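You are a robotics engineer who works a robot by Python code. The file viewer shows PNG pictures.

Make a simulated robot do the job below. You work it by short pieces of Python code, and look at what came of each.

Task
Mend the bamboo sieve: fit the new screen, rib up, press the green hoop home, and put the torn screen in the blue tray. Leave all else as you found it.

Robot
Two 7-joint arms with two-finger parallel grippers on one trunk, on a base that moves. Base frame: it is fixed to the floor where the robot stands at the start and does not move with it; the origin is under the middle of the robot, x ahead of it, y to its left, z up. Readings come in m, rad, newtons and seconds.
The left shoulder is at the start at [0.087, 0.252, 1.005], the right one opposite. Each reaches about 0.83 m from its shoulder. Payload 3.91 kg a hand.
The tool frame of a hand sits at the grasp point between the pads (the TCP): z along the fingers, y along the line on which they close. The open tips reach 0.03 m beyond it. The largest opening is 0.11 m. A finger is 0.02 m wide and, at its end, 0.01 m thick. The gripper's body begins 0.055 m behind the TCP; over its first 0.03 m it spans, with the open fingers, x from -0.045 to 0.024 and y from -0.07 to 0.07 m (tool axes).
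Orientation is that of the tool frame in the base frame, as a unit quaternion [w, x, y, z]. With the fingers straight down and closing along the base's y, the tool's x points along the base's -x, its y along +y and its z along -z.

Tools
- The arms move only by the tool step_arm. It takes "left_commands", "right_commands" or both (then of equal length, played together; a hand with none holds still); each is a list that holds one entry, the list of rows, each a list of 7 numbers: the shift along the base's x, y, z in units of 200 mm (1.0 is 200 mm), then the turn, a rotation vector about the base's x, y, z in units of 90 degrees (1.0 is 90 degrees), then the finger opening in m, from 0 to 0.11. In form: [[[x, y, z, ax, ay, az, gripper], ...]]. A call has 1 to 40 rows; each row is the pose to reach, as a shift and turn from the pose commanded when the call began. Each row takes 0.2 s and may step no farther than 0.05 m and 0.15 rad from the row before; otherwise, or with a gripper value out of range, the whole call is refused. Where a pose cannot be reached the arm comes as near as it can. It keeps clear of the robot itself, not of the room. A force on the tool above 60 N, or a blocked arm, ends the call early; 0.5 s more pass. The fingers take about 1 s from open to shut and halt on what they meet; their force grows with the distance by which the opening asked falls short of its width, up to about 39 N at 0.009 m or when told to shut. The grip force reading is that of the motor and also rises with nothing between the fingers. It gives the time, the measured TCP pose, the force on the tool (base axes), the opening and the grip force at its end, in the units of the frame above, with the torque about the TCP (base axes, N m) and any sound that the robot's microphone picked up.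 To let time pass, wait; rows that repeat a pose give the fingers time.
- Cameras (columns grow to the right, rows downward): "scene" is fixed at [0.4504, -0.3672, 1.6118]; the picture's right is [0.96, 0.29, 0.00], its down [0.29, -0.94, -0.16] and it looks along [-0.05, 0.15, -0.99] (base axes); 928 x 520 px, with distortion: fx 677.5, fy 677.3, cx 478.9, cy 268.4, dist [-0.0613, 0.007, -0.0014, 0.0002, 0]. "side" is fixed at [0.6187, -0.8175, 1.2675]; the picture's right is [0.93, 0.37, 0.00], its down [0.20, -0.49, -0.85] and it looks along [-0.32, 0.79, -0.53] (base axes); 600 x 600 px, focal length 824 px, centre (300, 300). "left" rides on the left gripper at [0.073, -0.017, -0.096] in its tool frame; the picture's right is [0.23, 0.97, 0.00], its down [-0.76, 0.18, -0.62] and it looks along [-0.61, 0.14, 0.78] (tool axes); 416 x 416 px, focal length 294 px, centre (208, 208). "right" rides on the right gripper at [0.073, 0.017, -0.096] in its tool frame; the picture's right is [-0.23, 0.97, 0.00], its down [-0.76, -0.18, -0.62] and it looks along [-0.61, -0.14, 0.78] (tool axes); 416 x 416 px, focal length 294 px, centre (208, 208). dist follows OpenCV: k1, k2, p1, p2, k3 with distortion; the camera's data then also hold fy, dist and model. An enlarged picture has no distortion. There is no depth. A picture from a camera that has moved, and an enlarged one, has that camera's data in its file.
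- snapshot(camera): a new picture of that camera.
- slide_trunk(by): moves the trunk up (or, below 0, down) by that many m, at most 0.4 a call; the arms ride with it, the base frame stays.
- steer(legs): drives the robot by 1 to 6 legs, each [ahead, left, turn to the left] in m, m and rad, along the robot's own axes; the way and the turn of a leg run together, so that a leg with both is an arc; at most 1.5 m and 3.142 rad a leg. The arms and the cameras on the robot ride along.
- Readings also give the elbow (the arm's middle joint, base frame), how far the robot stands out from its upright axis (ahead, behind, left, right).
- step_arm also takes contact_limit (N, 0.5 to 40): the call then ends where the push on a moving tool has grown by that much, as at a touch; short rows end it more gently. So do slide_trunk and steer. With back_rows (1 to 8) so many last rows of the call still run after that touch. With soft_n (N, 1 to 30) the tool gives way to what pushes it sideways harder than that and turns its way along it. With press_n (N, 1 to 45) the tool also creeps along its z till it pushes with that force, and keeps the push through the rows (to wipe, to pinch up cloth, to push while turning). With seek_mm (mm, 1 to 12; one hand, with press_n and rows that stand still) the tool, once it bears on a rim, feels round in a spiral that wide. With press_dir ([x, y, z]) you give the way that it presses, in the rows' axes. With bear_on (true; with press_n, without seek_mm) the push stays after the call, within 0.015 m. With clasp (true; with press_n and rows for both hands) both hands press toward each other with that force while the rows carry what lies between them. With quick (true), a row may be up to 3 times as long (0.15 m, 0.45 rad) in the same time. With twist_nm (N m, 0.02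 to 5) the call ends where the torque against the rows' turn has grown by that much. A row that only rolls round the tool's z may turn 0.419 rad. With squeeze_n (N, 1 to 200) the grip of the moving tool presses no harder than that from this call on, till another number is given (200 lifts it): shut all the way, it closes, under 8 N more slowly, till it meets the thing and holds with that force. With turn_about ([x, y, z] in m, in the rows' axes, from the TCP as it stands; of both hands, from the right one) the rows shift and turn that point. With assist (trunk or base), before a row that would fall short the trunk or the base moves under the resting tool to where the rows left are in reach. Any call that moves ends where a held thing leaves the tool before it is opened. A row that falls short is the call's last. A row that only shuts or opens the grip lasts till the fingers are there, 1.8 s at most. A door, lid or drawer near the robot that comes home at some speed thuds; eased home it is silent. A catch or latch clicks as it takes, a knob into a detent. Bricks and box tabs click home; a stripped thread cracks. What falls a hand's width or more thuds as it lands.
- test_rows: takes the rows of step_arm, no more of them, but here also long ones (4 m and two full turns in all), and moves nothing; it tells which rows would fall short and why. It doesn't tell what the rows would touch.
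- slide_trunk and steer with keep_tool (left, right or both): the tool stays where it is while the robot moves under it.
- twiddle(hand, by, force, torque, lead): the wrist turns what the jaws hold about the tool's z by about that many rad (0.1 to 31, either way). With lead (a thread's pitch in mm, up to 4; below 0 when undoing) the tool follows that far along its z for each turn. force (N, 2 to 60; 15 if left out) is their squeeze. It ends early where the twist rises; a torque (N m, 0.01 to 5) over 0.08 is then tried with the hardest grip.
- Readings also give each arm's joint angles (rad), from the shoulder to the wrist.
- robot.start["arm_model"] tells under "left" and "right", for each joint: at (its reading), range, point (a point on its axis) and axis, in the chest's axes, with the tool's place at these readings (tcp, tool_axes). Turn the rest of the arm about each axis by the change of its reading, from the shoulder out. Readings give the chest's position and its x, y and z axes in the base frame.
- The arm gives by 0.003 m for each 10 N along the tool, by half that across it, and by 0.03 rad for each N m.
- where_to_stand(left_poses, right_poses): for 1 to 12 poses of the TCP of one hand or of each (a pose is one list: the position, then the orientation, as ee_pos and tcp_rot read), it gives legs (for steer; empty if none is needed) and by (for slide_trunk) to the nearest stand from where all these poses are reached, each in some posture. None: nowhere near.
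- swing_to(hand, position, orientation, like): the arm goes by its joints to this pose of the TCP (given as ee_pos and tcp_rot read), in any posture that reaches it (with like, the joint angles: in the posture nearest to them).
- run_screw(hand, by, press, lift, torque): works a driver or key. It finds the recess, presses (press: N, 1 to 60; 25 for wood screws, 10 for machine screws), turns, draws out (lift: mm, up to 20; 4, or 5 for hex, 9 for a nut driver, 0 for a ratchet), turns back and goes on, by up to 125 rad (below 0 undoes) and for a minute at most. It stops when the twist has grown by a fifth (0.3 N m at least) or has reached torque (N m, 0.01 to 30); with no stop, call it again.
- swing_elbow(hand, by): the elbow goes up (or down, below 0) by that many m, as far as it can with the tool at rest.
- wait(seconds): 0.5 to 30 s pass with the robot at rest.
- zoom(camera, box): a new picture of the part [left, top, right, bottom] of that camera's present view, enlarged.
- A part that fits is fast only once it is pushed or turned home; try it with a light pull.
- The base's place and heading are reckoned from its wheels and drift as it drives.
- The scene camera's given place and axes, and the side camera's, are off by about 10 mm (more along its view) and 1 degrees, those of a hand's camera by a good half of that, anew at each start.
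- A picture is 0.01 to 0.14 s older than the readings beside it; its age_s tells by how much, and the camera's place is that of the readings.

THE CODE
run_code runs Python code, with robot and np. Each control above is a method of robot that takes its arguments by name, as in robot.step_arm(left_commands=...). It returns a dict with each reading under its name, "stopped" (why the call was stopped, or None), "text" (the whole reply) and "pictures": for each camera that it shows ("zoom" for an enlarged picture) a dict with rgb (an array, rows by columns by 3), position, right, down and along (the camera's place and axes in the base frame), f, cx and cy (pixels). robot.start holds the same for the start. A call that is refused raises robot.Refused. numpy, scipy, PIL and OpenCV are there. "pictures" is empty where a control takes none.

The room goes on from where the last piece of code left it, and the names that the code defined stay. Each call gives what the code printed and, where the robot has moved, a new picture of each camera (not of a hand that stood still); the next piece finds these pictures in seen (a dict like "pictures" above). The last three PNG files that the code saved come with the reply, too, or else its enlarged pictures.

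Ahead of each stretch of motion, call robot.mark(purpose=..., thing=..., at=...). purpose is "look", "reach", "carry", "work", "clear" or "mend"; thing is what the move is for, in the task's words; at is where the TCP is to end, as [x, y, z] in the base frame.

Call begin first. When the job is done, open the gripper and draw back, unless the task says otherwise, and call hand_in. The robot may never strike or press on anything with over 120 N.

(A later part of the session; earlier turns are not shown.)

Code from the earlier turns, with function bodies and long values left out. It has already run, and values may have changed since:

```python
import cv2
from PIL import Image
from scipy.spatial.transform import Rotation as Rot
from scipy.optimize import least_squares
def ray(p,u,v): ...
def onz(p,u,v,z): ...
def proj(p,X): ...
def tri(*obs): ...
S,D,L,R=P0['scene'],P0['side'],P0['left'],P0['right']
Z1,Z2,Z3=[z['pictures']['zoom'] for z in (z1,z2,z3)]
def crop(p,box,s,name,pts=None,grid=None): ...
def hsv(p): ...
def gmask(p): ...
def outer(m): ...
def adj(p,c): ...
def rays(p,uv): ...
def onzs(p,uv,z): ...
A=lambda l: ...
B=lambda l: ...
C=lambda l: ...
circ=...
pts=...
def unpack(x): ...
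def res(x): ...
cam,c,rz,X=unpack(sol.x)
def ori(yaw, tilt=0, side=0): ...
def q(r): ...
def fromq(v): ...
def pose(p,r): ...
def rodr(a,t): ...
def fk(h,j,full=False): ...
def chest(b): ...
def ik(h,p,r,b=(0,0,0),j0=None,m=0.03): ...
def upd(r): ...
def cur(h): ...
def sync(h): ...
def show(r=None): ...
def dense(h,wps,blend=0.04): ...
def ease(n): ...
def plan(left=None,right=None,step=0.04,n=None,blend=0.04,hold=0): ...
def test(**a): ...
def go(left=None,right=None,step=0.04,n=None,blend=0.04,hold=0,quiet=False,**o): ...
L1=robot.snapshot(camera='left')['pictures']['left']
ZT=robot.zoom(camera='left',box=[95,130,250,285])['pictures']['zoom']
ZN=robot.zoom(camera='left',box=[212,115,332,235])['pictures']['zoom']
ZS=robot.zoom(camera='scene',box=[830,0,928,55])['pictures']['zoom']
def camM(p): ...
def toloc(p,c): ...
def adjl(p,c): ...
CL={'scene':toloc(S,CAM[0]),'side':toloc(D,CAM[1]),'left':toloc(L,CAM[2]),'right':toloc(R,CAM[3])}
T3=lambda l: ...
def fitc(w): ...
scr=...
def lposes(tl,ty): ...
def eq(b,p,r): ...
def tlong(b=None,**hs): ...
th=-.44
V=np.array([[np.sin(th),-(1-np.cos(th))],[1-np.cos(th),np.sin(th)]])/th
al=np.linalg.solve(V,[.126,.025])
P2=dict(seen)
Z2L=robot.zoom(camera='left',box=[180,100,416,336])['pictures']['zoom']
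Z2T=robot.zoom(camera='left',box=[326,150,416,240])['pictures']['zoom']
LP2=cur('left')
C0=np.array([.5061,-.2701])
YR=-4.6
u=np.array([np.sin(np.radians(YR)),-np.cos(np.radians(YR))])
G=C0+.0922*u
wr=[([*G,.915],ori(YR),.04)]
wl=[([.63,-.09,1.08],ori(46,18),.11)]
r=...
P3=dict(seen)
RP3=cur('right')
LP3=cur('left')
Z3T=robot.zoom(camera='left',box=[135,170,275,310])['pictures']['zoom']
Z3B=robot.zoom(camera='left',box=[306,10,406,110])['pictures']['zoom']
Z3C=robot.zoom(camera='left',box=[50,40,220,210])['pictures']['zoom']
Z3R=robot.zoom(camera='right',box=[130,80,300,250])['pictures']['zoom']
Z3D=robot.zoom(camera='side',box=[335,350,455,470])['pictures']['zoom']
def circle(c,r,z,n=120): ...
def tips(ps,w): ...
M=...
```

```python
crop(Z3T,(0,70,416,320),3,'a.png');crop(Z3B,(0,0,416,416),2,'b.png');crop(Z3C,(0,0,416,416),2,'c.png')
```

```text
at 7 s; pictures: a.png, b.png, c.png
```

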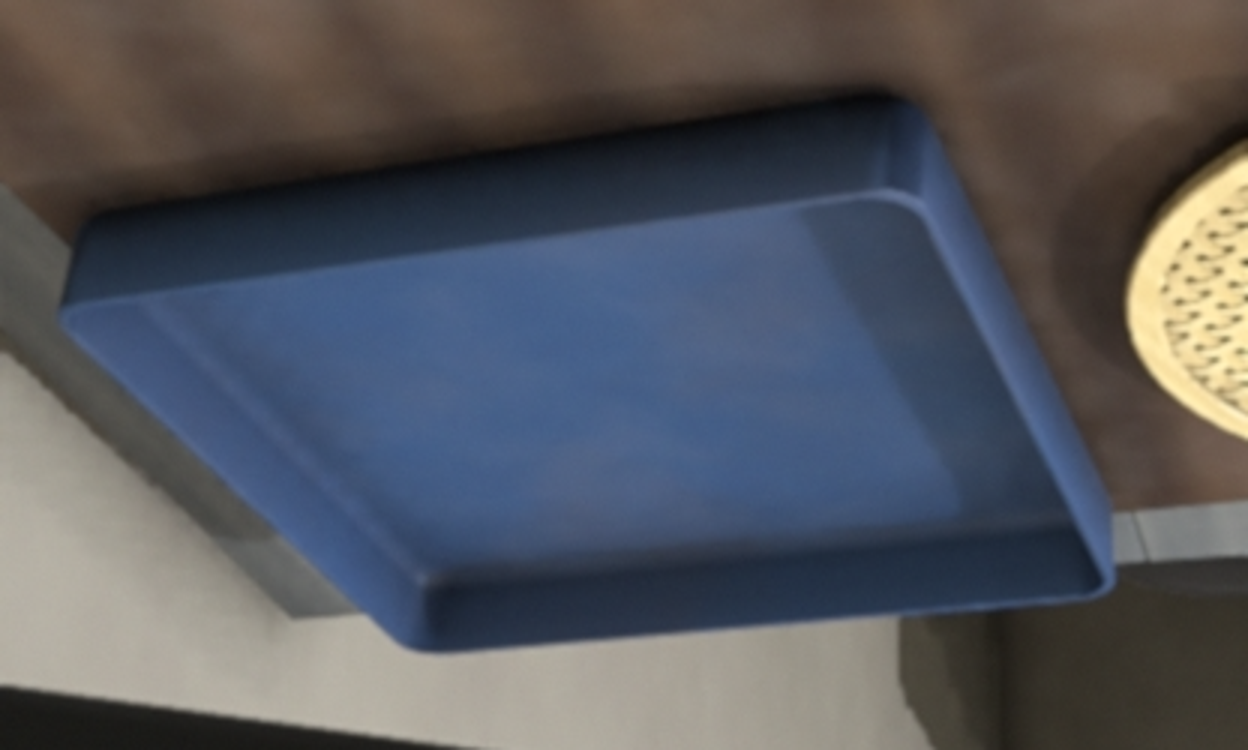

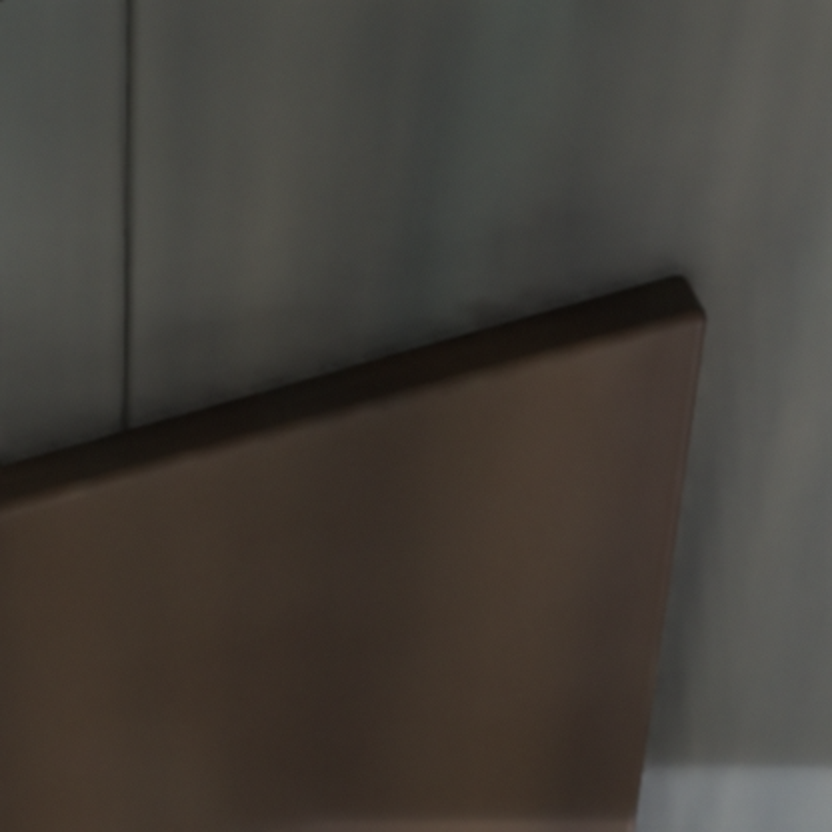

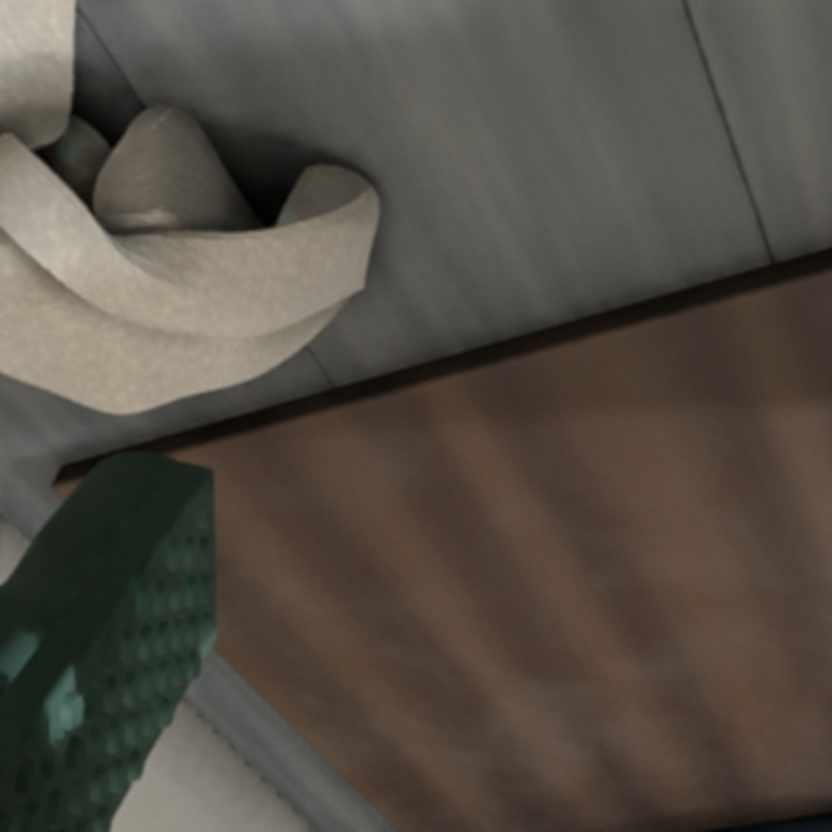

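```python
H=lambda l:np.array(l)/2-.5
Q=lambda l:np.array(l)/2.5-.5
R4=lambda l:np.array(l)/4+[109.5,-.5]
T4=lambda l:np.array(l)/3+[-.5,69.5]
R3=P3['right']
PAR={}  # name:(init, prior sigma or None)
for k in('scene','side'):PAR[k]=(np.zeros(6),np.array([.007,.007,.012,.012,.012,.012]))
for k in('left','right'):PAR[k]=(np.zeros(6),np.array([.004,.004,.006,.007,.007,.007]))
PAR['drift']=(np.zeros(3),np.array([.003,.003,.006]));PAR['fin']=(np.array([.0095,.03]),np.array([.0007,.001]))
PAR['c']=(C0.copy(),None);PAR['zt']=(np.array([.8]),None);PAR['zb']=(np.array([.81]),None)
for n,v in zip(circ,rz):PAR[n]=(v.copy(),None)
PAR['tray']=(np.array([.928,.338,-.2,.111,.111,.837]),None);PAR['new']=(np.array([.694,.379,.094,.822]),np.array([1,1,.001,1]))
NM=['scene','side','left0','right0']
CI={n:[(NM[k],p,uv) for k,p,uv in o] for n,o in circ.items()}
CI['hoop_o']+=[('right',R3,R4([(488,5),(440,100),(400,200),(377,310),(371,420),(900,954),(1050,942),(1200,902)])),('right',Z3R,H([(360,150),(377,310),(430,455),(520,585),(630,672)]))]
CI['hoop_i']+=[('right',R3,R4([(530,12),(470,140),(435,250)])),('right',Z3R,H([(412,5),(401,130)]))]
CI['frame_t']+=[('right',R3,R4([(385,10),(345,150),(322,330)])),('right',Z3R,H([(295,100),(318,265),(390,435),(480,550)]))]
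PT={n:[(NM[k],p,uv) for k,p,uv in o] for n,o in pts.items()}
PT['board']=[('scene',Z3,(161.5,137.5)),('side',D,(492,246)),('left',Z3B,H((706,316))),('left0',L,Q((635,377)))]
PT['seamb']+=[('left',Z3B,H((127,428)))]
PT['seam']+=[('right',R3,(92,73.5))]
PT['corner']+=[('right',P2['right'],(396,39.5))]
PT['seam2']=[('scene',Z3,(485,304)),('left',Z3C,H((773,263))),('left0',L1,(238/3-.5,102/3-.5))]
PT['seam3']=[('scene',Z3,(713,415)),('left',Z3C,H((335,388)))]
PT['board2']=[('scene',Z3,(898,489)),('left',Z3C,H((53,486))),('left',Z2L,(46,127))]
PT['straw']+=[('right',R3,R4((864,220)))];PT['straw2']+=[('right',R3,R4((880,139)))]
PT['straw3']=[('scene',Z1,A((255,488))),('side',Z2,B((324,488))),('right',R3,R4((853,115)))]
PT['ribnear']=[('scene',Z1,A((336,823))),('right',Z3R,H((433,200)))]
for n,o in PT.items():PAR['X'+n]=(tri(*[(p,*uv) for k,p,uv in o])[0],None)
RP0=(np.array(robot.start['right_ee_pos']),fromq(robot.start['right_tcp_rot']));LP0=(np.array(robot.start['left_ee_pos']),fromq(robot.start['left_tcp_rot']))
FI=[('right',Z3R,RP3,.039,1,-1,H((171,418))),('right',Z3R,RP3,.039,-1,-1,H((229,572))),('right',Z3R,RP3,.039,1,1,H((577,328))),
 ('right',R,RP0,.11,1,-1,Q((244,450))),('right',R,RP0,.11,-1,-1,Q((287,520))),('right',R,RP0,.11,1,1,Q((812,326))),('right',R,RP0,.11,-1,1,Q((812,418))),
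 ('left',Z3C,LP3,.11,1,-1,H((214,469))),('left',Z3C,LP3,.11,-1,-1,H((217,645))),('left',Z2L,LP2,.11,1,1,(236,140)),('left',Z2L,LP2,.11,-1,1,(208.5,191)),
 ('side',Z3D,RP3,.039,-1,1,H((736,482)))]
# tray edges: (cam,pic,axis,sign,top?,pts)
TR=[('left0',ZT,1,-1,1,T3([(200,366),(400,282),(620,191)])),('left0',ZT,0,-1,1,T3([(770,228),(950,390),(1130,552)])),('left0',ZT,1,1,1,T3([(680,724),(900,668),(1130,608)])),('left0',ZT,0,1,1,T3([(130,466),(330,585),(540,712)])),
 ('left',Z3T,1,-1,1,T4([(150,290),(500,240),(820,195)])),('left',Z3T,0,-1,1,T4([(945,240),(1020,390),(1090,530)])),('left',Z3T,1,1,1,T4([(480,651),(750,628),(1050,603)])),('left',Z3T,0,1,1,T4([(90,355),(240,495),(380,627)])),
 ('left',Z2T,1,-1,1,np.array([(90,231),(220,164),(330,106)])),('scene',ZS,1,-1,1,np.array([(830,0),(927,45)])),('scene',ZS,1,-1,0,np.array([(500,0),(927,200)])),('left',Z3T,1,-1,0,T4([(150,204),(500,148),(820,100)]))]
PAR['trb']=(np.array([.003]),np.array([.003]))
def unp(x):
    o={};i=0
    for k,(v,s) in PAR.items():o[k]=x[i:i+len(v)];i+=len(v)
    return o
def cal(k,p,v=None):
    v=v or V_;a=adjl(p,v[k.rstrip('0')])
    if k.endswith('0') or k in('scene','side'):
        d=v['drift'];a=adj(a,np.r_[d[0]-d[2]*a['position'][1],d[1]+d[2]*a['position'][0],0,0,0,d[2]])
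    return a
def perp(a,uv,X):
    o,d=rays(a,uv);d=d[0]/np.linalg.norm(d[0]);e=X-o;return e-d*(e@d),e@d
EXTRA=[]
def res2(x):
    v=unp(x);r=[]
    for k,(v0,s) in PAR.items():
        if s is not None:r+=list((v[k]-v0)/s)
    for n,o in CI.items():
        for k,p,uv in o:
            w=onzs(cal(k,p,v),uv,v[n][1]);r+=list((np.linalg.norm(w[:,:2]-v['c'],axis=1)-v[n][0])/.0006)
    for n,o in PT.items():
        for k,p,uv in o:
            e,dd=perp(cal(k,p,v),uv,v['X'+n]);r+=list(e/np.hypot(.0005,dd/p['f']))
    for k,p,ps,w,sx,sy,uv in FI:
        e,dd=perp(cal(k,p,v),uv,ps[0]+ps[1].apply([sx*v['fin'][0],sy*w/2,v['fin'][1]]));r+=list(e/.0005)
    t=v['tray'];Rz=rodr([0,0,1],t[2])[:2,:2]
    for k,p,ax,sg,top,uv in TR:
        w=(onzs(cal(k,p,v),uv,t[5] if top else v['zb'][0])[:,:2]-t[:2])@Rz;r+=list((w[:,ax]*sg-t[3+ax]+(0 if top else v['trb'][0]))/.002)
    r+=list((np.linalg.norm(onzs(cal('left0',ZN,v),scr,v['new'][3])[:,:2]-v['new'][:2],axis=1)-v['new'][2])/.0015)
    zt=v['zt'][0]
    r+=[(v['hoop_o'][1]+.0005-v['hoop_i'][1])/.0005,(v['frame_t'][0]-v['frame_b'][0])/.0003,(v['frame_b'][1]-zt-.001)/.001,(v['Xribfar'][2]-v['Xribnear'][2])/.0005]
    r+=[(v['X'+n][2]-zt)/.0006 for n in('corner','seam','seamb','seam2','seam3')]+[(v['X'+n][2]-v['zb'][0])/.0006 for n in('board','board2')]
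    for f in EXTRA:r+=list(f(v))
    return np.array(r)
def solve():
    global V_,SD_
    s=least_squares(res2,np.concatenate([v for v,_ in PAR.values()]),loss='soft_l1',x_scale=.003,max_nfev=40);V_=unp(s.x);SD_=unp(np.sqrt(np.diag(np.linalg.inv(s.jac.T@s.jac))))
    print('rms',np.sqrt(np.mean(s.fun**2)),np.sort(np.abs(s.fun))[-8:])
    for k in V_:print(k,V_[k],SD_[k])
solve()
```

```text
rms 1.2520903395460101 [ 2.6129  2.7355  2.7813  2.9068  4.5206  4.6574 10.9572 15.7312]
scene [ 0.0145 -0.0037  0.0028 -0.     -0.0128  0.0208] [0.0037 0.0038 0.0025 0.0048 0.0046 0.003 ]
side [-0.0067 -0.0048 -0.0071 -0.0032  0.0018  0.0158] [0.0028 0.0021 0.0025 0.0027 0.0036 0.0027]
left [ 0.0011 -0.0016 -0.0031  0.0097 -0.0014  0.0141] [0.0007 0.0008 0.0011 0.0029 0.0034 0.002 ]
right [-0.0001 -0.0028 -0.002   0.0007 -0.0009  0.0123] [0.0007 0.0011 0.0011 0.0051 0.0039 0.0037]
drift [-0.0002  0.001  -0.0003] [0.0009 0.0011 0.0019]
fin [0.0096 0.0295] [0.0003 0.0011]
c [ 0.5052 -0.2682] [0.0006 0.0004]
zt [0.7967] [0.0017]
zb [0.8052] [0.0022]
hoop_o [0.0948 0.8566] [0.0003 0.0013]
hoop_i [0.0905 0.8569] [0.0003 0.0013]
frame_t [0.1026 0.8412] [0.0003 0.0013]
frame_b [0.1024 0.7996] [0.0005 0.0015]
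tray [ 0.9224  0.3351 -0.2092  0.1097  0.1094  0.834 ] [0.0028 0.0035 0.0069 0.001  0.0011 0.0026]
new [0.6951 0.381  0.094  0.8202] [0.0036 0.0043 0.001  0.0044]
Xcorner [ 0.3087 -0.392   0.7965] [0.0013 0.0011 0.0017]
Xseam [ 0.4488 -0.4293  0.7967] [0.001  0.0008 0.0017]
Xboard [0.5064 0.0654 0.8053] [0.0009 0.0016 0.0021]
Xseamb [0.5762 0.0488 0.7966] [0.0009 0.0014 0.0017]
Xribfar [ 0.5133 -0.1806  0.8229] [0.0007 0.001  0.0018]
Xstraw [ 0.4683 -0.2832  0.8109] [0.0009 0.001  0.0019]
Xstraw2 [ 0.4727 -0.2792  0.8102] [0.0007 0.0008 0.0017]
Xseam2 [0.7182 0.0186 0.7967] [0.0011 0.0015 0.0017]
Xseam3 [ 0.8601 -0.0119  0.7966] [0.0016 0.0019 0.0018]
Xboard2 [ 0.9657 -0.0321  0.8051] [0.0022 0.0018 0.0022]
Xstraw3 [ 0.4587 -0.2838  0.8103] [0.0009 0.0008 0.0018]
Xribnear [ 0.4974 -0.3556  0.8229] [0.0008 0.0006 0.0018]
trb [0.0033] [0.0023]
at 7 s; pictures: none, as the robot has not moved
```

```python
PT['corner']=PT['corner'][:3]
import io,contextlib
with contextlib.redirect_stdout(io.StringIO()) as f_: solve()
print('\n'.join(f_.getvalue().split('\n')[:16]))
C0=V_['c'].copy();G=C0+.0925*u
sync('left');sync('right')
wr=[([*G,.897],ori(YR),.022),([*G,.8755],ori(YR),.02)];wl=[([.56,-.08,1.0],ori(85,0),.035)]
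if 'every' in test(left=wl,right=wr):
    r=go(left=wl,right=wr)
    Z4R=robot.zoom(camera='right',box=[150,100,270,220])['pictures']['zoom']
    Z4D=robot.zoom(camera='side',box=[330,400,440,510])['pictures']['zoom']
```

```text
rms 1.2334423563975638 [ 2.6705  2.7742  2.8835  2.9276  4.4615  4.6071 10.7991 15.5808]
scene [ 0.0136 -0.0035  0.0041  0.0003 -0.0121  0.0212] [0.0037 0.0038 0.0026 0.0048 0.0047 0.0031]
side [-0.0074 -0.0047 -0.0054 -0.0029  0.0025  0.0159] [0.0028 0.0021 0.0025 0.0026 0.0036 0.0028]
left [ 0.0013 -0.0014 -0.0034  0.0105 -0.0026  0.0143] [0.0007 0.0009 0.0012 0.003  0.0036 0.002 ]
right [ 0.0001 -0.0027 -0.002  -0.0005 -0.001   0.0101] [0.0007 0.0011 0.0011 0.0051 0.004  0.0037]
drift [ 0.0003  0.0007 -0.0001] [0.0009 0.0012 0.002 ]
fin [0.0096 0.0294] [0.0003 0.0011]
c [ 0.5052 -0.2684] [0.0006 0.0004]
zt [0.7977] [0.0017]
zb [0.8055] [0.0022]
hoop_o [0.0946 0.8568] [0.0003 0.0014]
hoop_i [0.0903 0.8571] [0.0003 0.0014]
frame_t [0.1024 0.8415] [0.0003 0.0014]
frame_b [0.1022 0.8   ] [0.0004 0.0015]
tray [ 0.9226  0.334  -0.21    0.1096  0.1092  0.8341] [0.0029 0.0035 0.007  0.001  0.0011 0.0026]
new [0.6958 0.3806 0.094  0.8199] [0.0036 0.0043 0.001  0.0045]
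9 rows: every row is in reach
t 9.2 stopped None
  left [0.5582, -0.0798, 1.001] rot err [-0.003 -0.003  0.001] F [-0.4, -0.2, 0.1] T [0.02, -0.01, 0.0] w 0.0347 0.1 j [ 2.71  0.49 -1.6   1.87 -1.07  1.64  0.17]
  right [0.5003, -0.3616, 0.8749] rot err [0. 0. 0.] F [0.1, -0.1, 0.3] T [-0.01, -0.03, 0.0] w 0.0196 0.0 j [-0.39  2.48  1.03  1.89  1.94 -1.29  0.69]
  | left joints allow a turn about the tool's z of: [3.316, -2.967]
  | right joints allow a turn about the tool's z of: [2.269, -3.665]
  | robot x, y, heading: [0.1304, 0.026, -0.433]
at 9 s; pictures: scene, right, left, side, 062_zoom.png, 063_zoom.png
```

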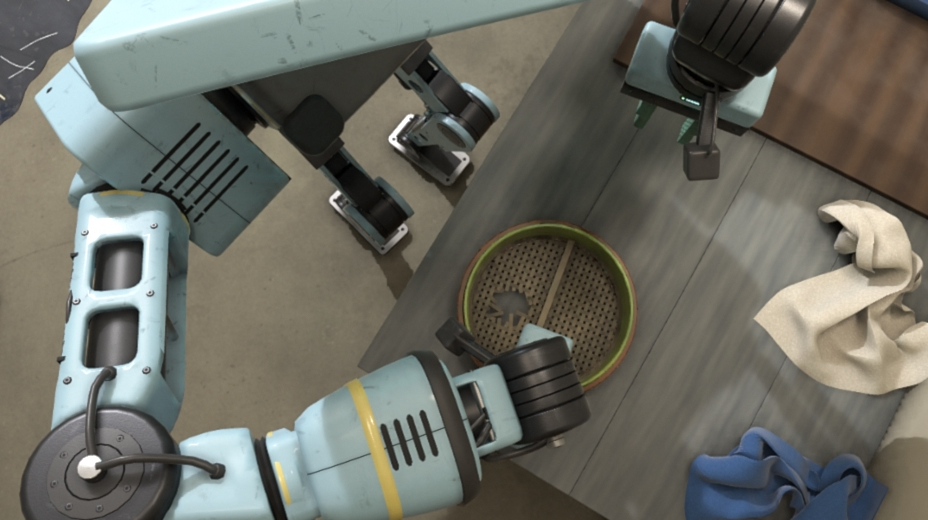

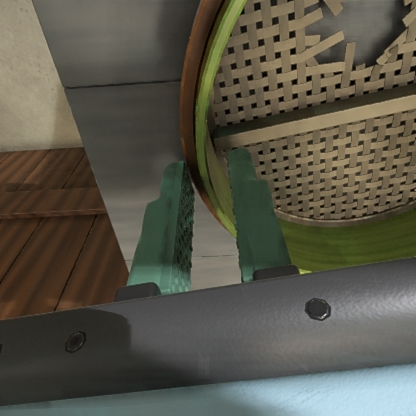

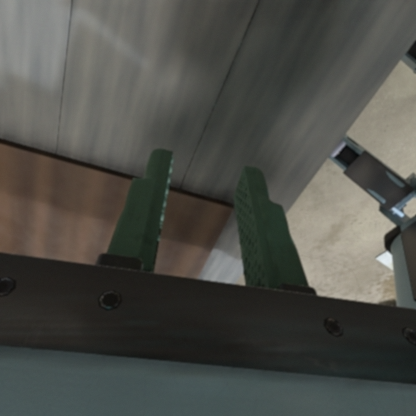

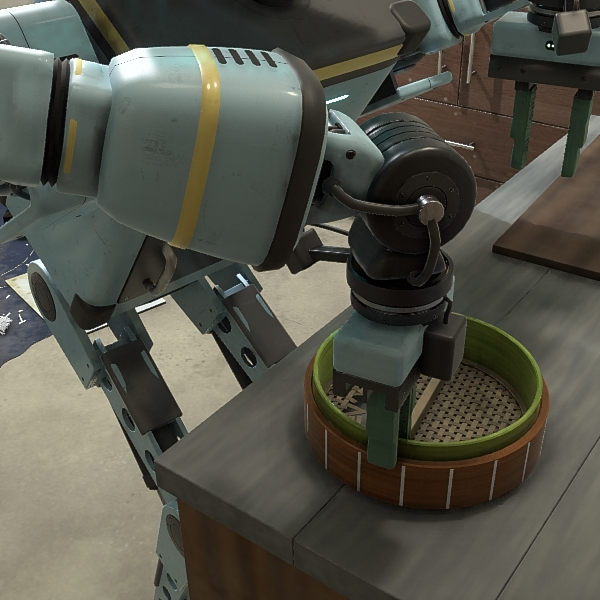

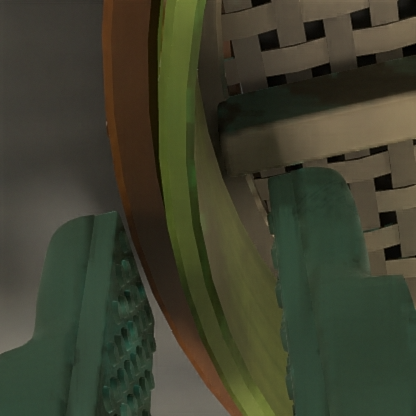

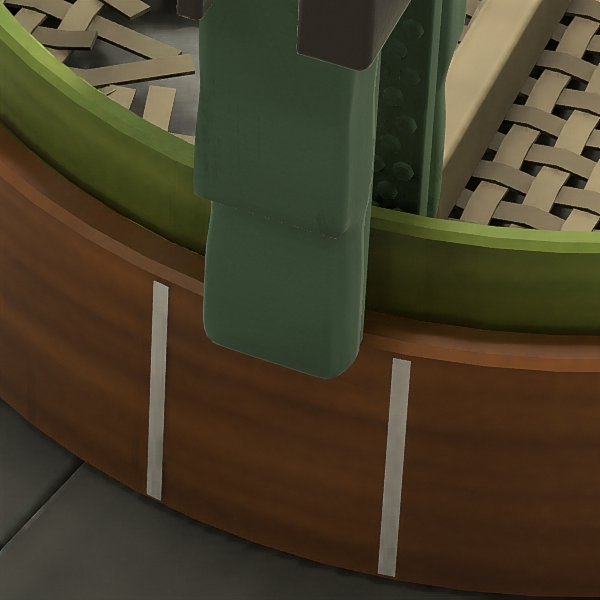

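```python
P4=dict(seen);RP4=cur('right');LP4=cur('left')
Z4L=robot.zoom(camera='side',box=[495,95,595,195])['pictures']['zoom']
Z4S=robot.zoom(camera='scene',box=[590,70,745,157])['pictures']['zoom']
def fbox(ps,w,th=.008):
    o=[]
    for y in(-w/2,-w/2-th,w/2):
        for x in np.linspace(-.0096,.0096,8):o.append(ps[0]+ps[1].apply([x,y,.0295]))
    return np.array(o)
def model(): return np.r_[circle(C0,*V_['hoop_o'],240),circle(C0,*V_['hoop_i'],240),circle(C0,*V_['frame_t'],240)]
def crop(p,box,s,name,pts=None):
    im=Image.fromarray(p['rgb']).crop(box);im=im.resize((im.width*s,im.height*s),Image.BICUBIC);a=(255*(np.array(im)/255.)**.75).astype(np.uint8)
    if pts is not None:
        for u_,v_ in pts:
            if abs(u_)<5000 and abs(v_)<5000:cv2.circle(a,(int(round((u_+.5-box[0])*s)),int(round((v_+.5-box[1])*s))),2,(255,0,255),-1)
    Image.fromarray(a).save(name)
M=np.r_[model(),fbox(RP4,.0196)]
crop(Z4R,(0,0,416,416),2,'a.png',proj(cal('right',Z4R),M))
crop(Z4D,(0,100,600,500),2,'b.png',proj(cal('side',Z4D),M))
crop(Z4L,(0,200,600,600),2,'c.png',proj(cal('side',Z4L),fbox(LP4,.0347)))
```

```text
at 9 s; pictures: a.png, b.png, c.png
```

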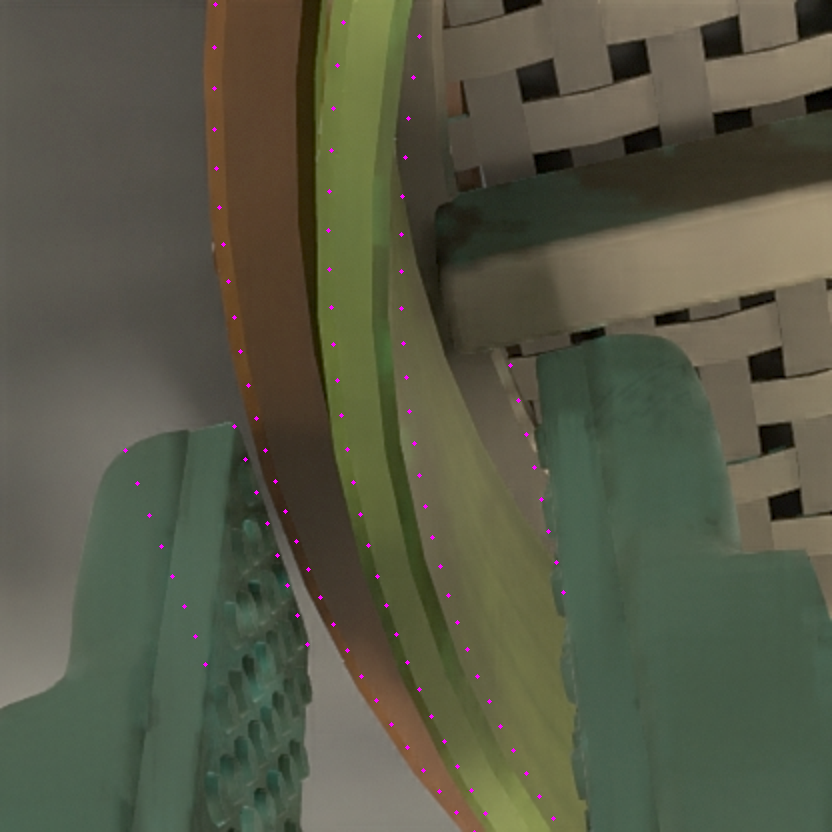

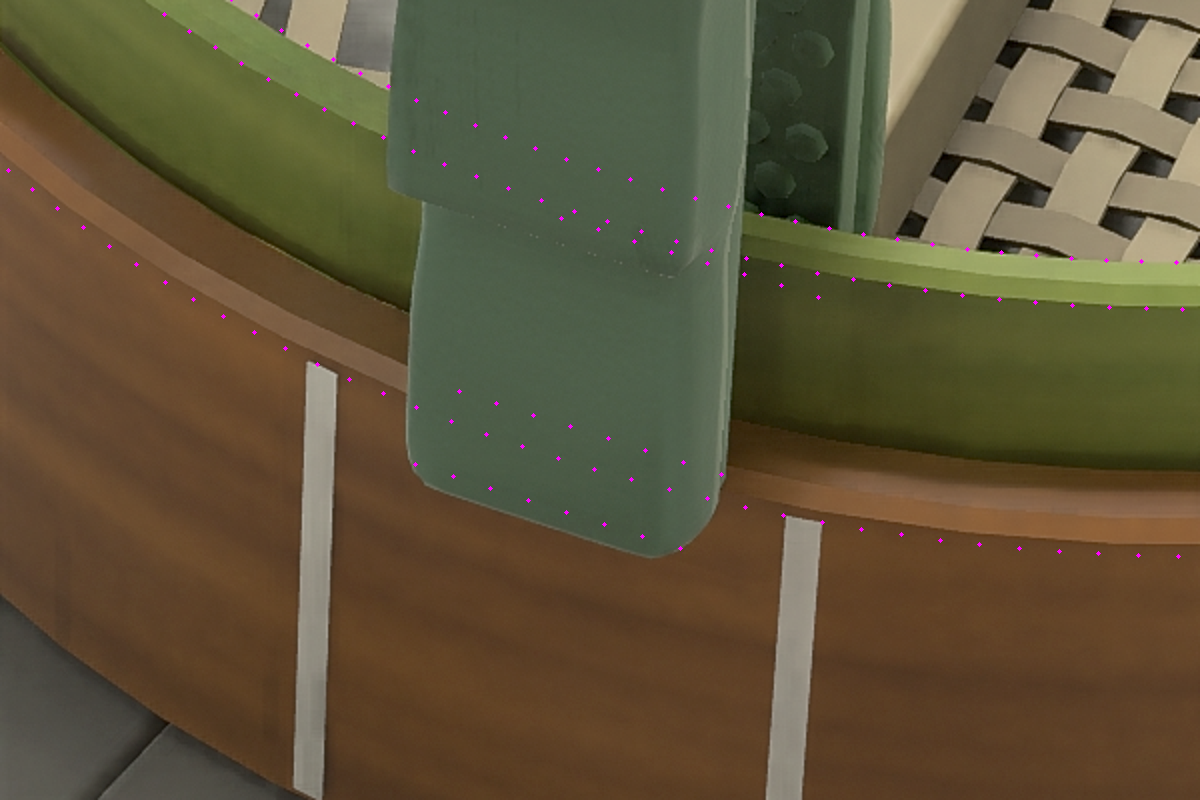

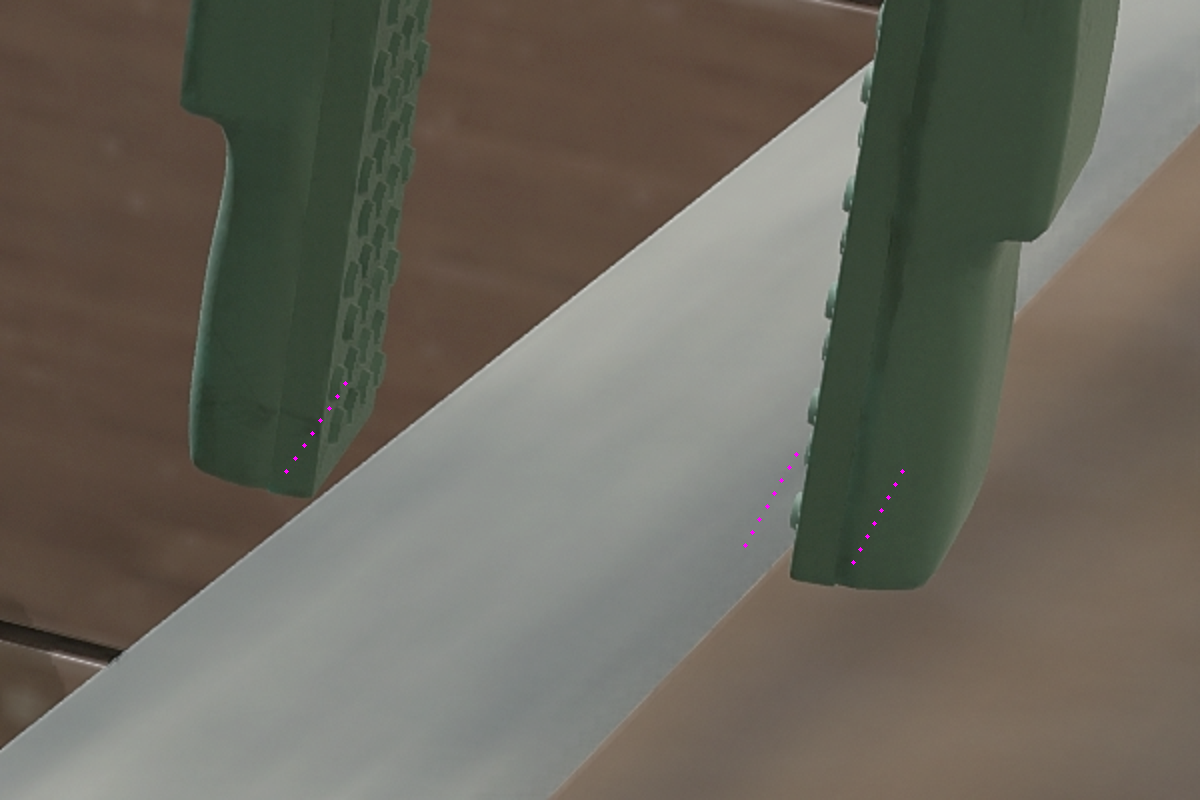

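```python
sync('right')
r=go(right=[([.4992,-.3613,.8755],None,0.0)],n=1,hold=3)
print(r['text'])
if r['right_width']<.007:
    RG=cur('right')
    robot.mark(purpose='work',thing='green hoop',at=[.4992,-.3613,.8825])
    r=go(right=[([.4992,-.3613,.8825],None,0.0)],n=3,hold=2,contact_limit=20)
    Z5D=robot.zoom(camera='side',box=[290,280,570,530])['pictures']['zoom']
    Z5E=robot.zoom(camera='side',box=[330,400,440,510])['pictures']['zoom']
```

```text
t 10.1 stopped None
  left [0.5583, -0.0798, 1.0011] rot err [-0.003 -0.003  0.001] F [0.0, 0.8, 0.0] T [-0.02, 0.0, -0.04] w 0.0347 0.1 j [ 2.71  0.49 -1.6   1.87 -1.07  1.64  0.17]
  right [0.5, -0.36, 0.8756] rot err [0.    0.    0.002] F [-1.3, -0.2, 0.1] T [0.0, 0.05, 0.13] w 0.0037 39.4 j [-0.39  2.47  1.03  1.89  1.95 -1.3   0.69]
  | left_mean force: [-0.32, 0.32, 0.08]
  | right_mean force: [-0.27, -0.32, 0.38]
  | right joints allow a turn about the tool's z of: [2.269, -3.665]
  | robot x, y, heading: [0.1304, 0.026, -0.433]
t: 10.1
left_ee_pos: [0.5583, -0.0798, 1.0011]
left_tcp_rot: [0.0, -0.676, 0.737, -0.002]
left_ft_force: [0.0, 0.8, 0.0]
left_mean force: [-0.32, 0.32, 0.08]
left_wrist_torque: [-0.02, 0.0, -0.04]
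left_width: 0.0347
left_finger_force: 0.1
left_joint angles: [2.709, 0.492, -1.602, 1.869, -1.073, 1.637, 0.168]
left_elbow: [0.6101, 0.224, 1.1548]
right_ee_pos: [0.5, -0.36, 0.8756]
right_tcp_rot: [0.0, 0.039, 0.999, 0.0]
right_ft_force: [-1.3, -0.2, 0.1]
right_mean force: [-0.27, -0.32, 0.38]
right_wrist_torque: [0.0, 0.05, 0.13]
right_width: 0.0037
right_finger_force: 39.4
right_joint angles: [-0.386, 2.473, 1.035, 1.892, 1.946, -1.297, 0.689]
right_elbow: [0.2355, -0.5105, 1.1384]
right joints allow a turn about the tool's z of: [2.269, -3.665]
trunk travel left (down, up): [-0.263, 0.252]
robot x, y, heading: [0.1304, 0.026, -0.433]
stands out: [0.552, 0.32, 0.442, 0.514]
chest position: [0.1901, -0.0043, 1.0142]
chest axes: [[0.7369, -0.345, -0.5813], [0.4241, 0.9056, 0.0], [0.5265, -0.2465, 0.8137]]
t 11.3 stopped None
  left [0.5585, -0.0798, 1.001] rot err [-0.003 -0.003  0.001] F [-0.5, -0.1, -0.5] T [0.02, 0.01, -0.01] w 0.0347 0.1 j [ 2.71  0.49 -1.6   1.87 -1.07  1.64  0.17]
  right [0.5004, -0.3609, 0.8836] rot err [0.    0.002 0.002] F [0.1, 0.6, -3.0] T [-0.23, 0.03, -0.02] w 0.0039 39.6 j [-0.38  2.48  1.04  1.88  1.96 -1.31  0.68]
  | left_mean force: [-0.05, 0.05, 0.15]
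  | right_mean force: [0.07, -0.35, -2.77]
  | right joints allow a turn about the tool's z of: [2.269, -3.665]
  | robot x, y, heading: [0.1304, 0.026, -0.433]
at 11 s; pictures: scene, right, side, 069_zoom.png, 070_zoom.png
```

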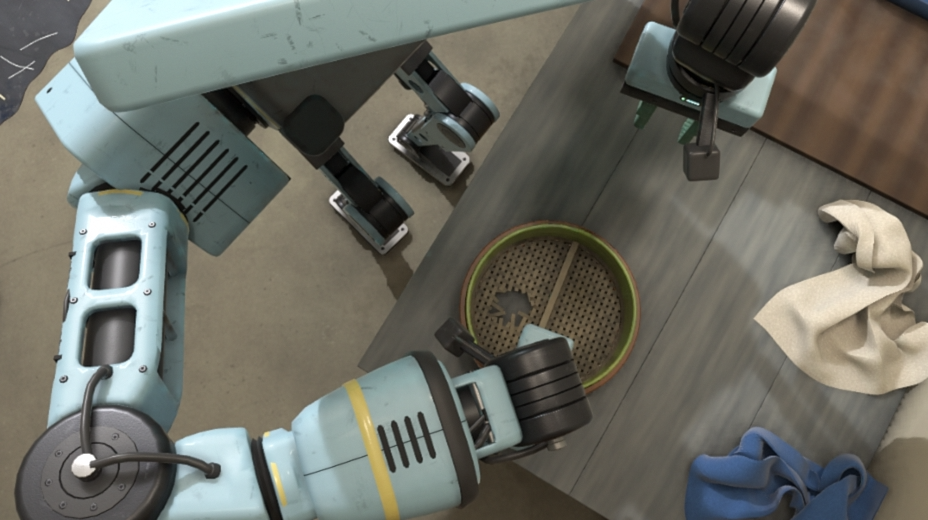

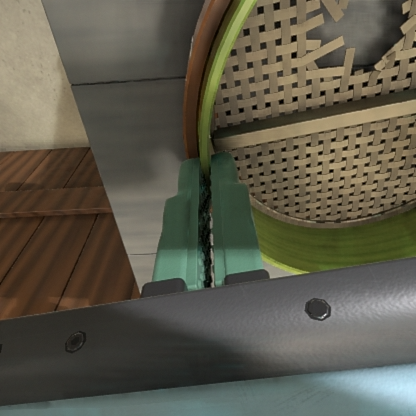

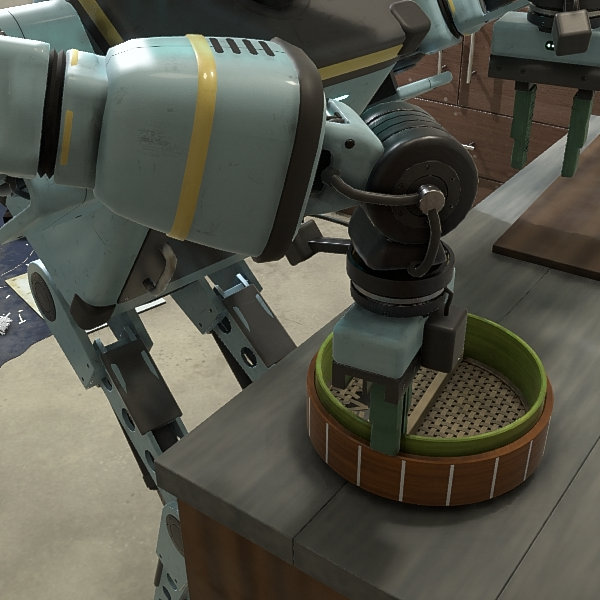

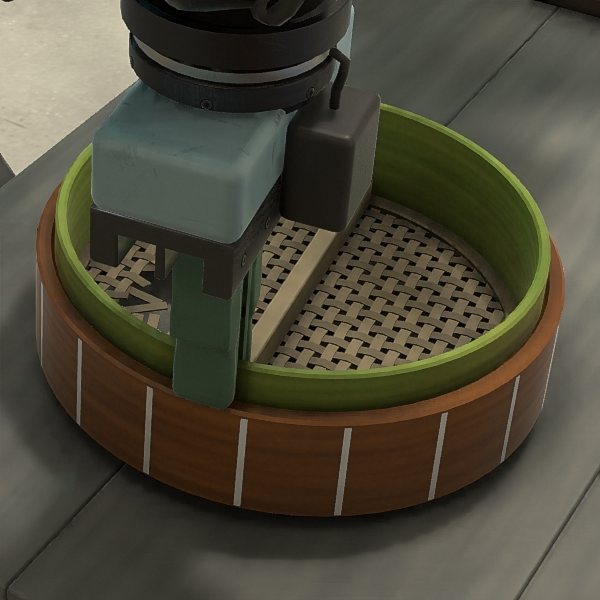

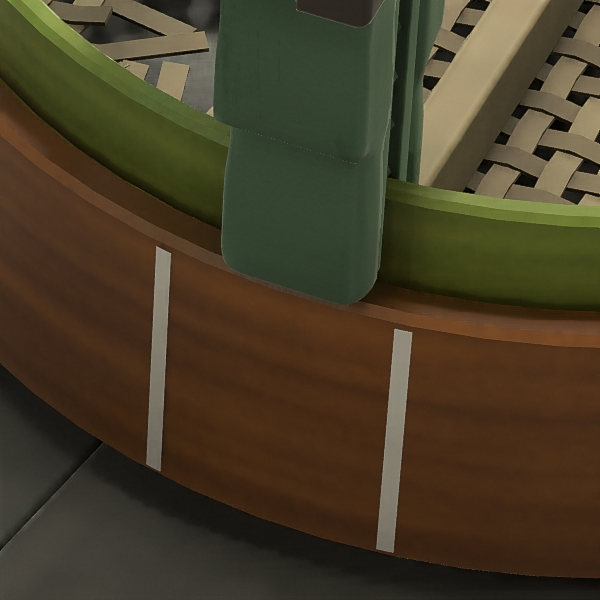

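```python
P5=dict(seen)
def boxpts(lo,hi,d=.005,edges=False):
    g=[np.linspace(lo[i],hi[i],max(2,int((hi[i]-lo[i])/d)+1)) for i in range(3)]
    Pp=np.array(np.meshgrid(*g)).reshape(3,-1).T;k=(np.isclose(Pp,lo)|np.isclose(Pp,hi)).sum(1)
    return Pp[k>=(2 if edges else 1)]
def hand(h,ps,w,edges=False):
    s=-1 if h=='left' else 1
    Mc=np.array([[-.23*s,.97,0],[-.76,-.18*s,-.62],[-.61,-.14*s,.78]])
    o=[boxpts([-.023,-.058,-.098],[.023,.058,-.055],edges=edges),boxpts([-.045,-.016,-.1],[-.023,.016,-.058],edges=edges),
       boxpts([-.012,-.012,-.024],[.012,.012,0],edges=edges)@Mc+[.073,.017*s,-.096],
       boxpts([-.01,w/2,-.055],[.01,w/2+.011,.03],edges=edges),boxpts([-.01,-w/2-.011,-.055],[.01,-w/2,.03],edges=edges)]
    o+=[circle([0,0],.04,z,30) for z in np.arange(-.11,-.23,-.03 if edges else -.008)]
    return ps[0]+ps[1].apply(np.concatenate(o))
M=np.r_[hand('left',cur('left'),.035,True),hand('right',cur('right'),.004,True)]
crop(P5['side'],(260,0,600,520),2,'a.png',proj(cal('side',P5['side']),M))
crop(P5['scene'],(420,0,860,480),2,'b.png',proj(cal('scene',P5['scene']),M))
Z5S=robot.zoom(camera='scene',box=[440,205,660,415])['pictures']['zoom'];crop(Z5S,(220,20,700,500),2,'c.png')
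from scipy.spatial import cKDTree
for yaw,tl in[(85,20),(110,18),(120,18),(120,22),(115,25)]:
    Rl=Rot.from_euler('x',-tl,degrees=True)*ori(yaw);p=np.array([.509,-.268,.827])-Rl.apply([0,0,.03])
    a=hand('left',(p,Rl),0)
    print(yaw,tl,p,[cKDTree(hand('right',(cur('right')[0]+[0,0,dz],cur('right')[1]),.004)).query(a)[0].min().round(3) for dz in(0,.025)],[cKDTree(circle([.509,-.268],.092,z)).query(a)[0].min().round(3) for z in(.86,.89)])
```

```text
85 20 [ 0.509  -0.2577  0.8552] [np.float64(0.002), np.float64(0.002)] [np.float64(0.038), np.float64(0.015)]
110 18 [ 0.509  -0.2587  0.8555] [np.float64(0.015), np.float64(0.016)] [np.float64(0.037), np.float64(0.013)]
120 18 [ 0.509  -0.2587  0.8555] [np.float64(0.021), np.float64(0.028)] [np.float64(0.034), np.float64(0.01)]
120 22 [ 0.509  -0.2568  0.8548] [np.float64(0.027), np.float64(0.034)] [np.float64(0.028), np.float64(0.005)]
115 25 [ 0.509  -0.2553  0.8542] [np.float64(0.031), np.float64(0.031)] [np.float64(0.025), np.float64(0.003)]
at 11 s; pictures: a.png, b.png, c.png
```

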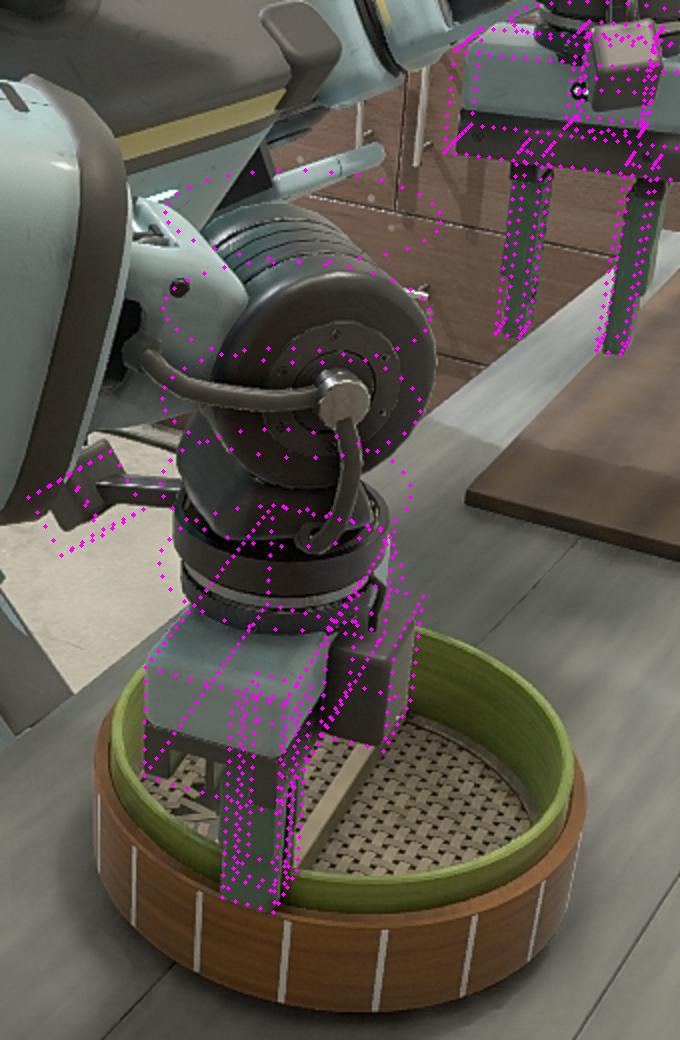

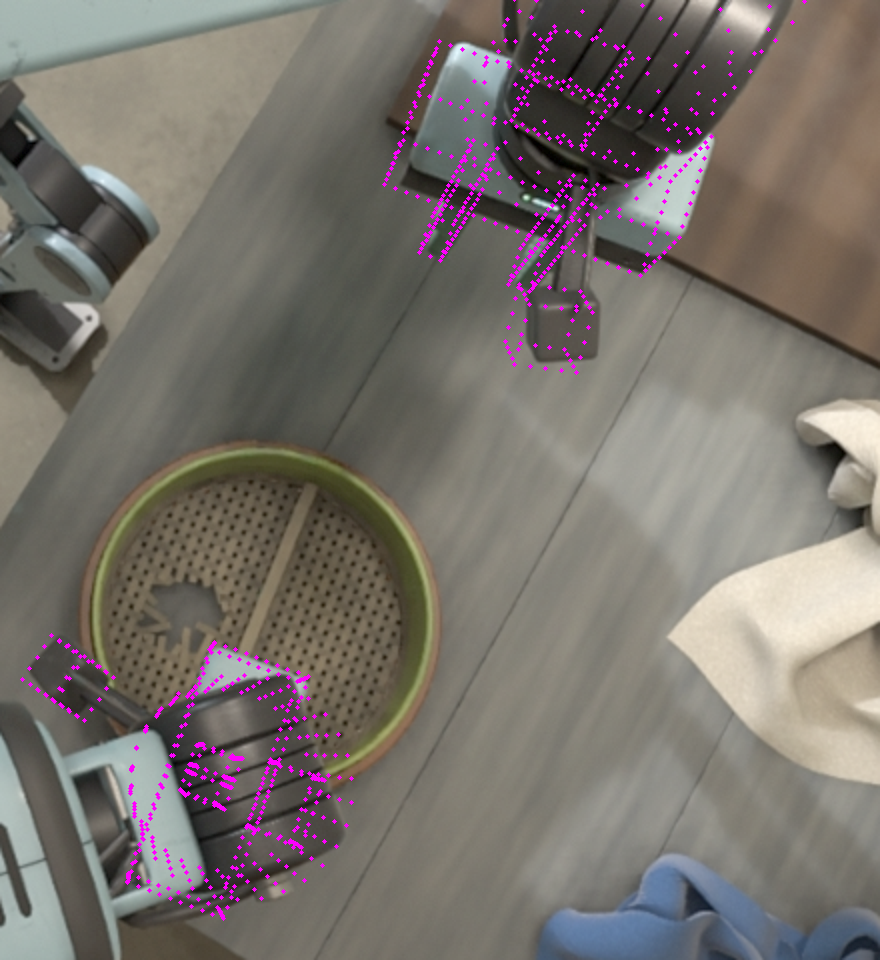

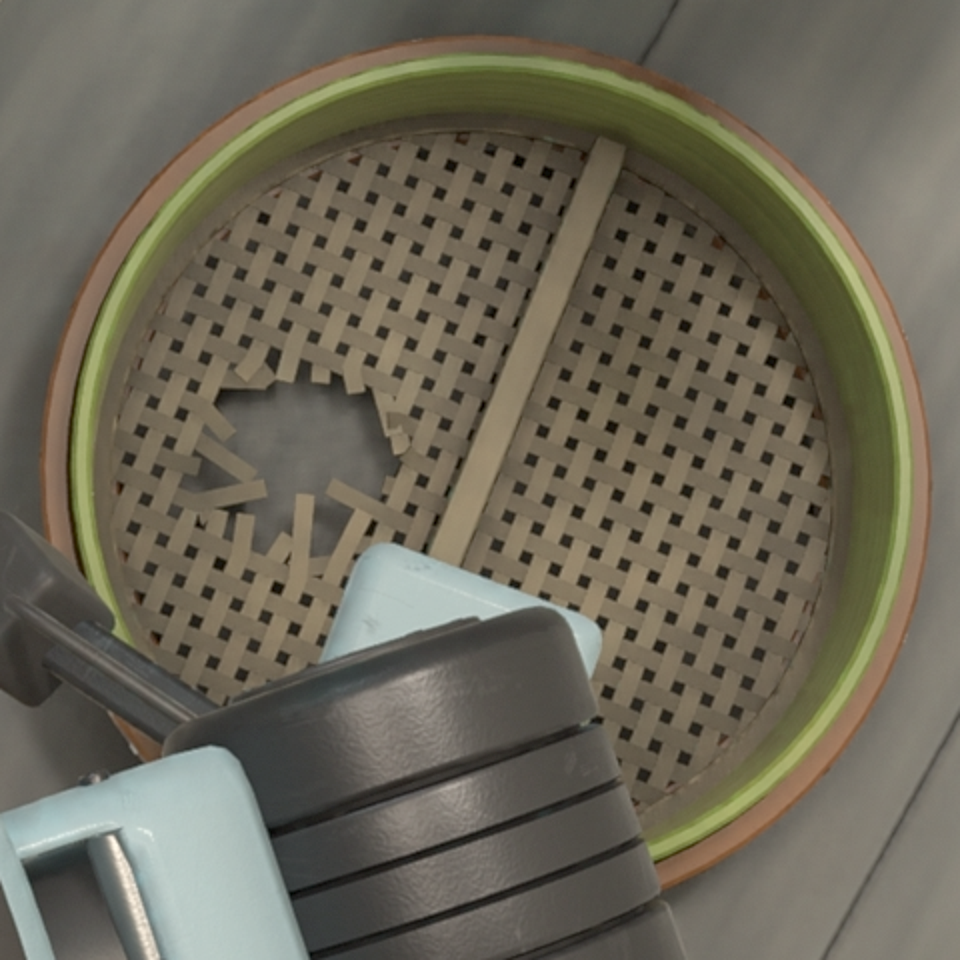

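```python
a=cal('scene',Z5S);e1=onzs(a,A([(611,143)]),.8235)[0];e2=onzs(a,A([(447,557)]),.827)[0];d=(e2-e1)/np.linalg.norm(e2-e1)
print(e1,e2,e1+d*.0877,np.degrees(np.arctan2(-d[1],-d[0])))
con=e1+d*.081
Rl=Rot.from_euler('x',-20,degrees=True)*ori(120)
pl=con+[.001,0,0]-Rl.apply([-.009,-.009,.03]);print(con,pl)
a=np.r_[hand('left',(pl,Rl),0),pl+Rl.apply(np.linspace([.03,-.007,-.12],[.08,-.019,-.11],10))]
print([cKDTree(hand('right',(cur('right')[0]+[0,0,dz],cur('right')[1]),.004)).query(a)[0].min().round(3) for dz in(-.008,0,.025)],[cKDTree(circle([.509,-.268],.092,z)).query(a)[0].min().round(3) for z in(.86,.88,.89)])
wl=[(pl+[.003,.03,.085],Rl,0.0),(pl+[0,0,.009],Rl,0.0)]
if 'every' in test(left=wl):
    robot.mark(purpose='reach',thing="torn screen's rib, to hold the sieve down",at=[*map(float,pl)])
    r=go(left=wl)
    Z6=robot.zoom(camera='left',box=[130,90,290,250])['pictures']['zoom']
    Z6D=robot.zoom(camera='side',box=[350,270,560,480])['pictures']['zoom']
```

```text
[ 0.5182 -0.1819  0.8235] [ 0.5059 -0.2889  0.827 ] [ 0.5082 -0.269   0.8263] 83.45349674297525
[ 0.5089 -0.2624  0.8261] [ 0.5066 -0.2637  0.8585]
[np.float64(0.017), np.float64(0.019), np.float64(0.026)] [np.float64(0.036), np.float64(0.019), np.float64(0.014)]
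10 rows: every row is in reach
t 13.8 stopped None
  left [0.506, -0.2636, 0.8677] rot err [ 0.    -0.001  0.001] F [0.8, -0.2, -0.5] T [0.0, -0.03, 0.0] w 0.0 30.1 j [ 2.52  0.1  -1.8   1.73 -1.43  1.03  1.01]
  right [0.5004, -0.361, 0.8836] rot err [0.    0.002 0.002] F [0.0, -0.3, -3.0] T [-0.25, 0.02, -0.01] w 0.0039 38.6 j [-0.38  2.48  1.04  1.88  1.96 -1.31  0.68]
  | left joints allow a turn about the tool's z of: [4.014, -2.269]
  | robot x, y, heading: [0.1304, 0.026, -0.433]
at 14 s; pictures: scene, left, side, 075_zoom.png, 076_zoom.png
```

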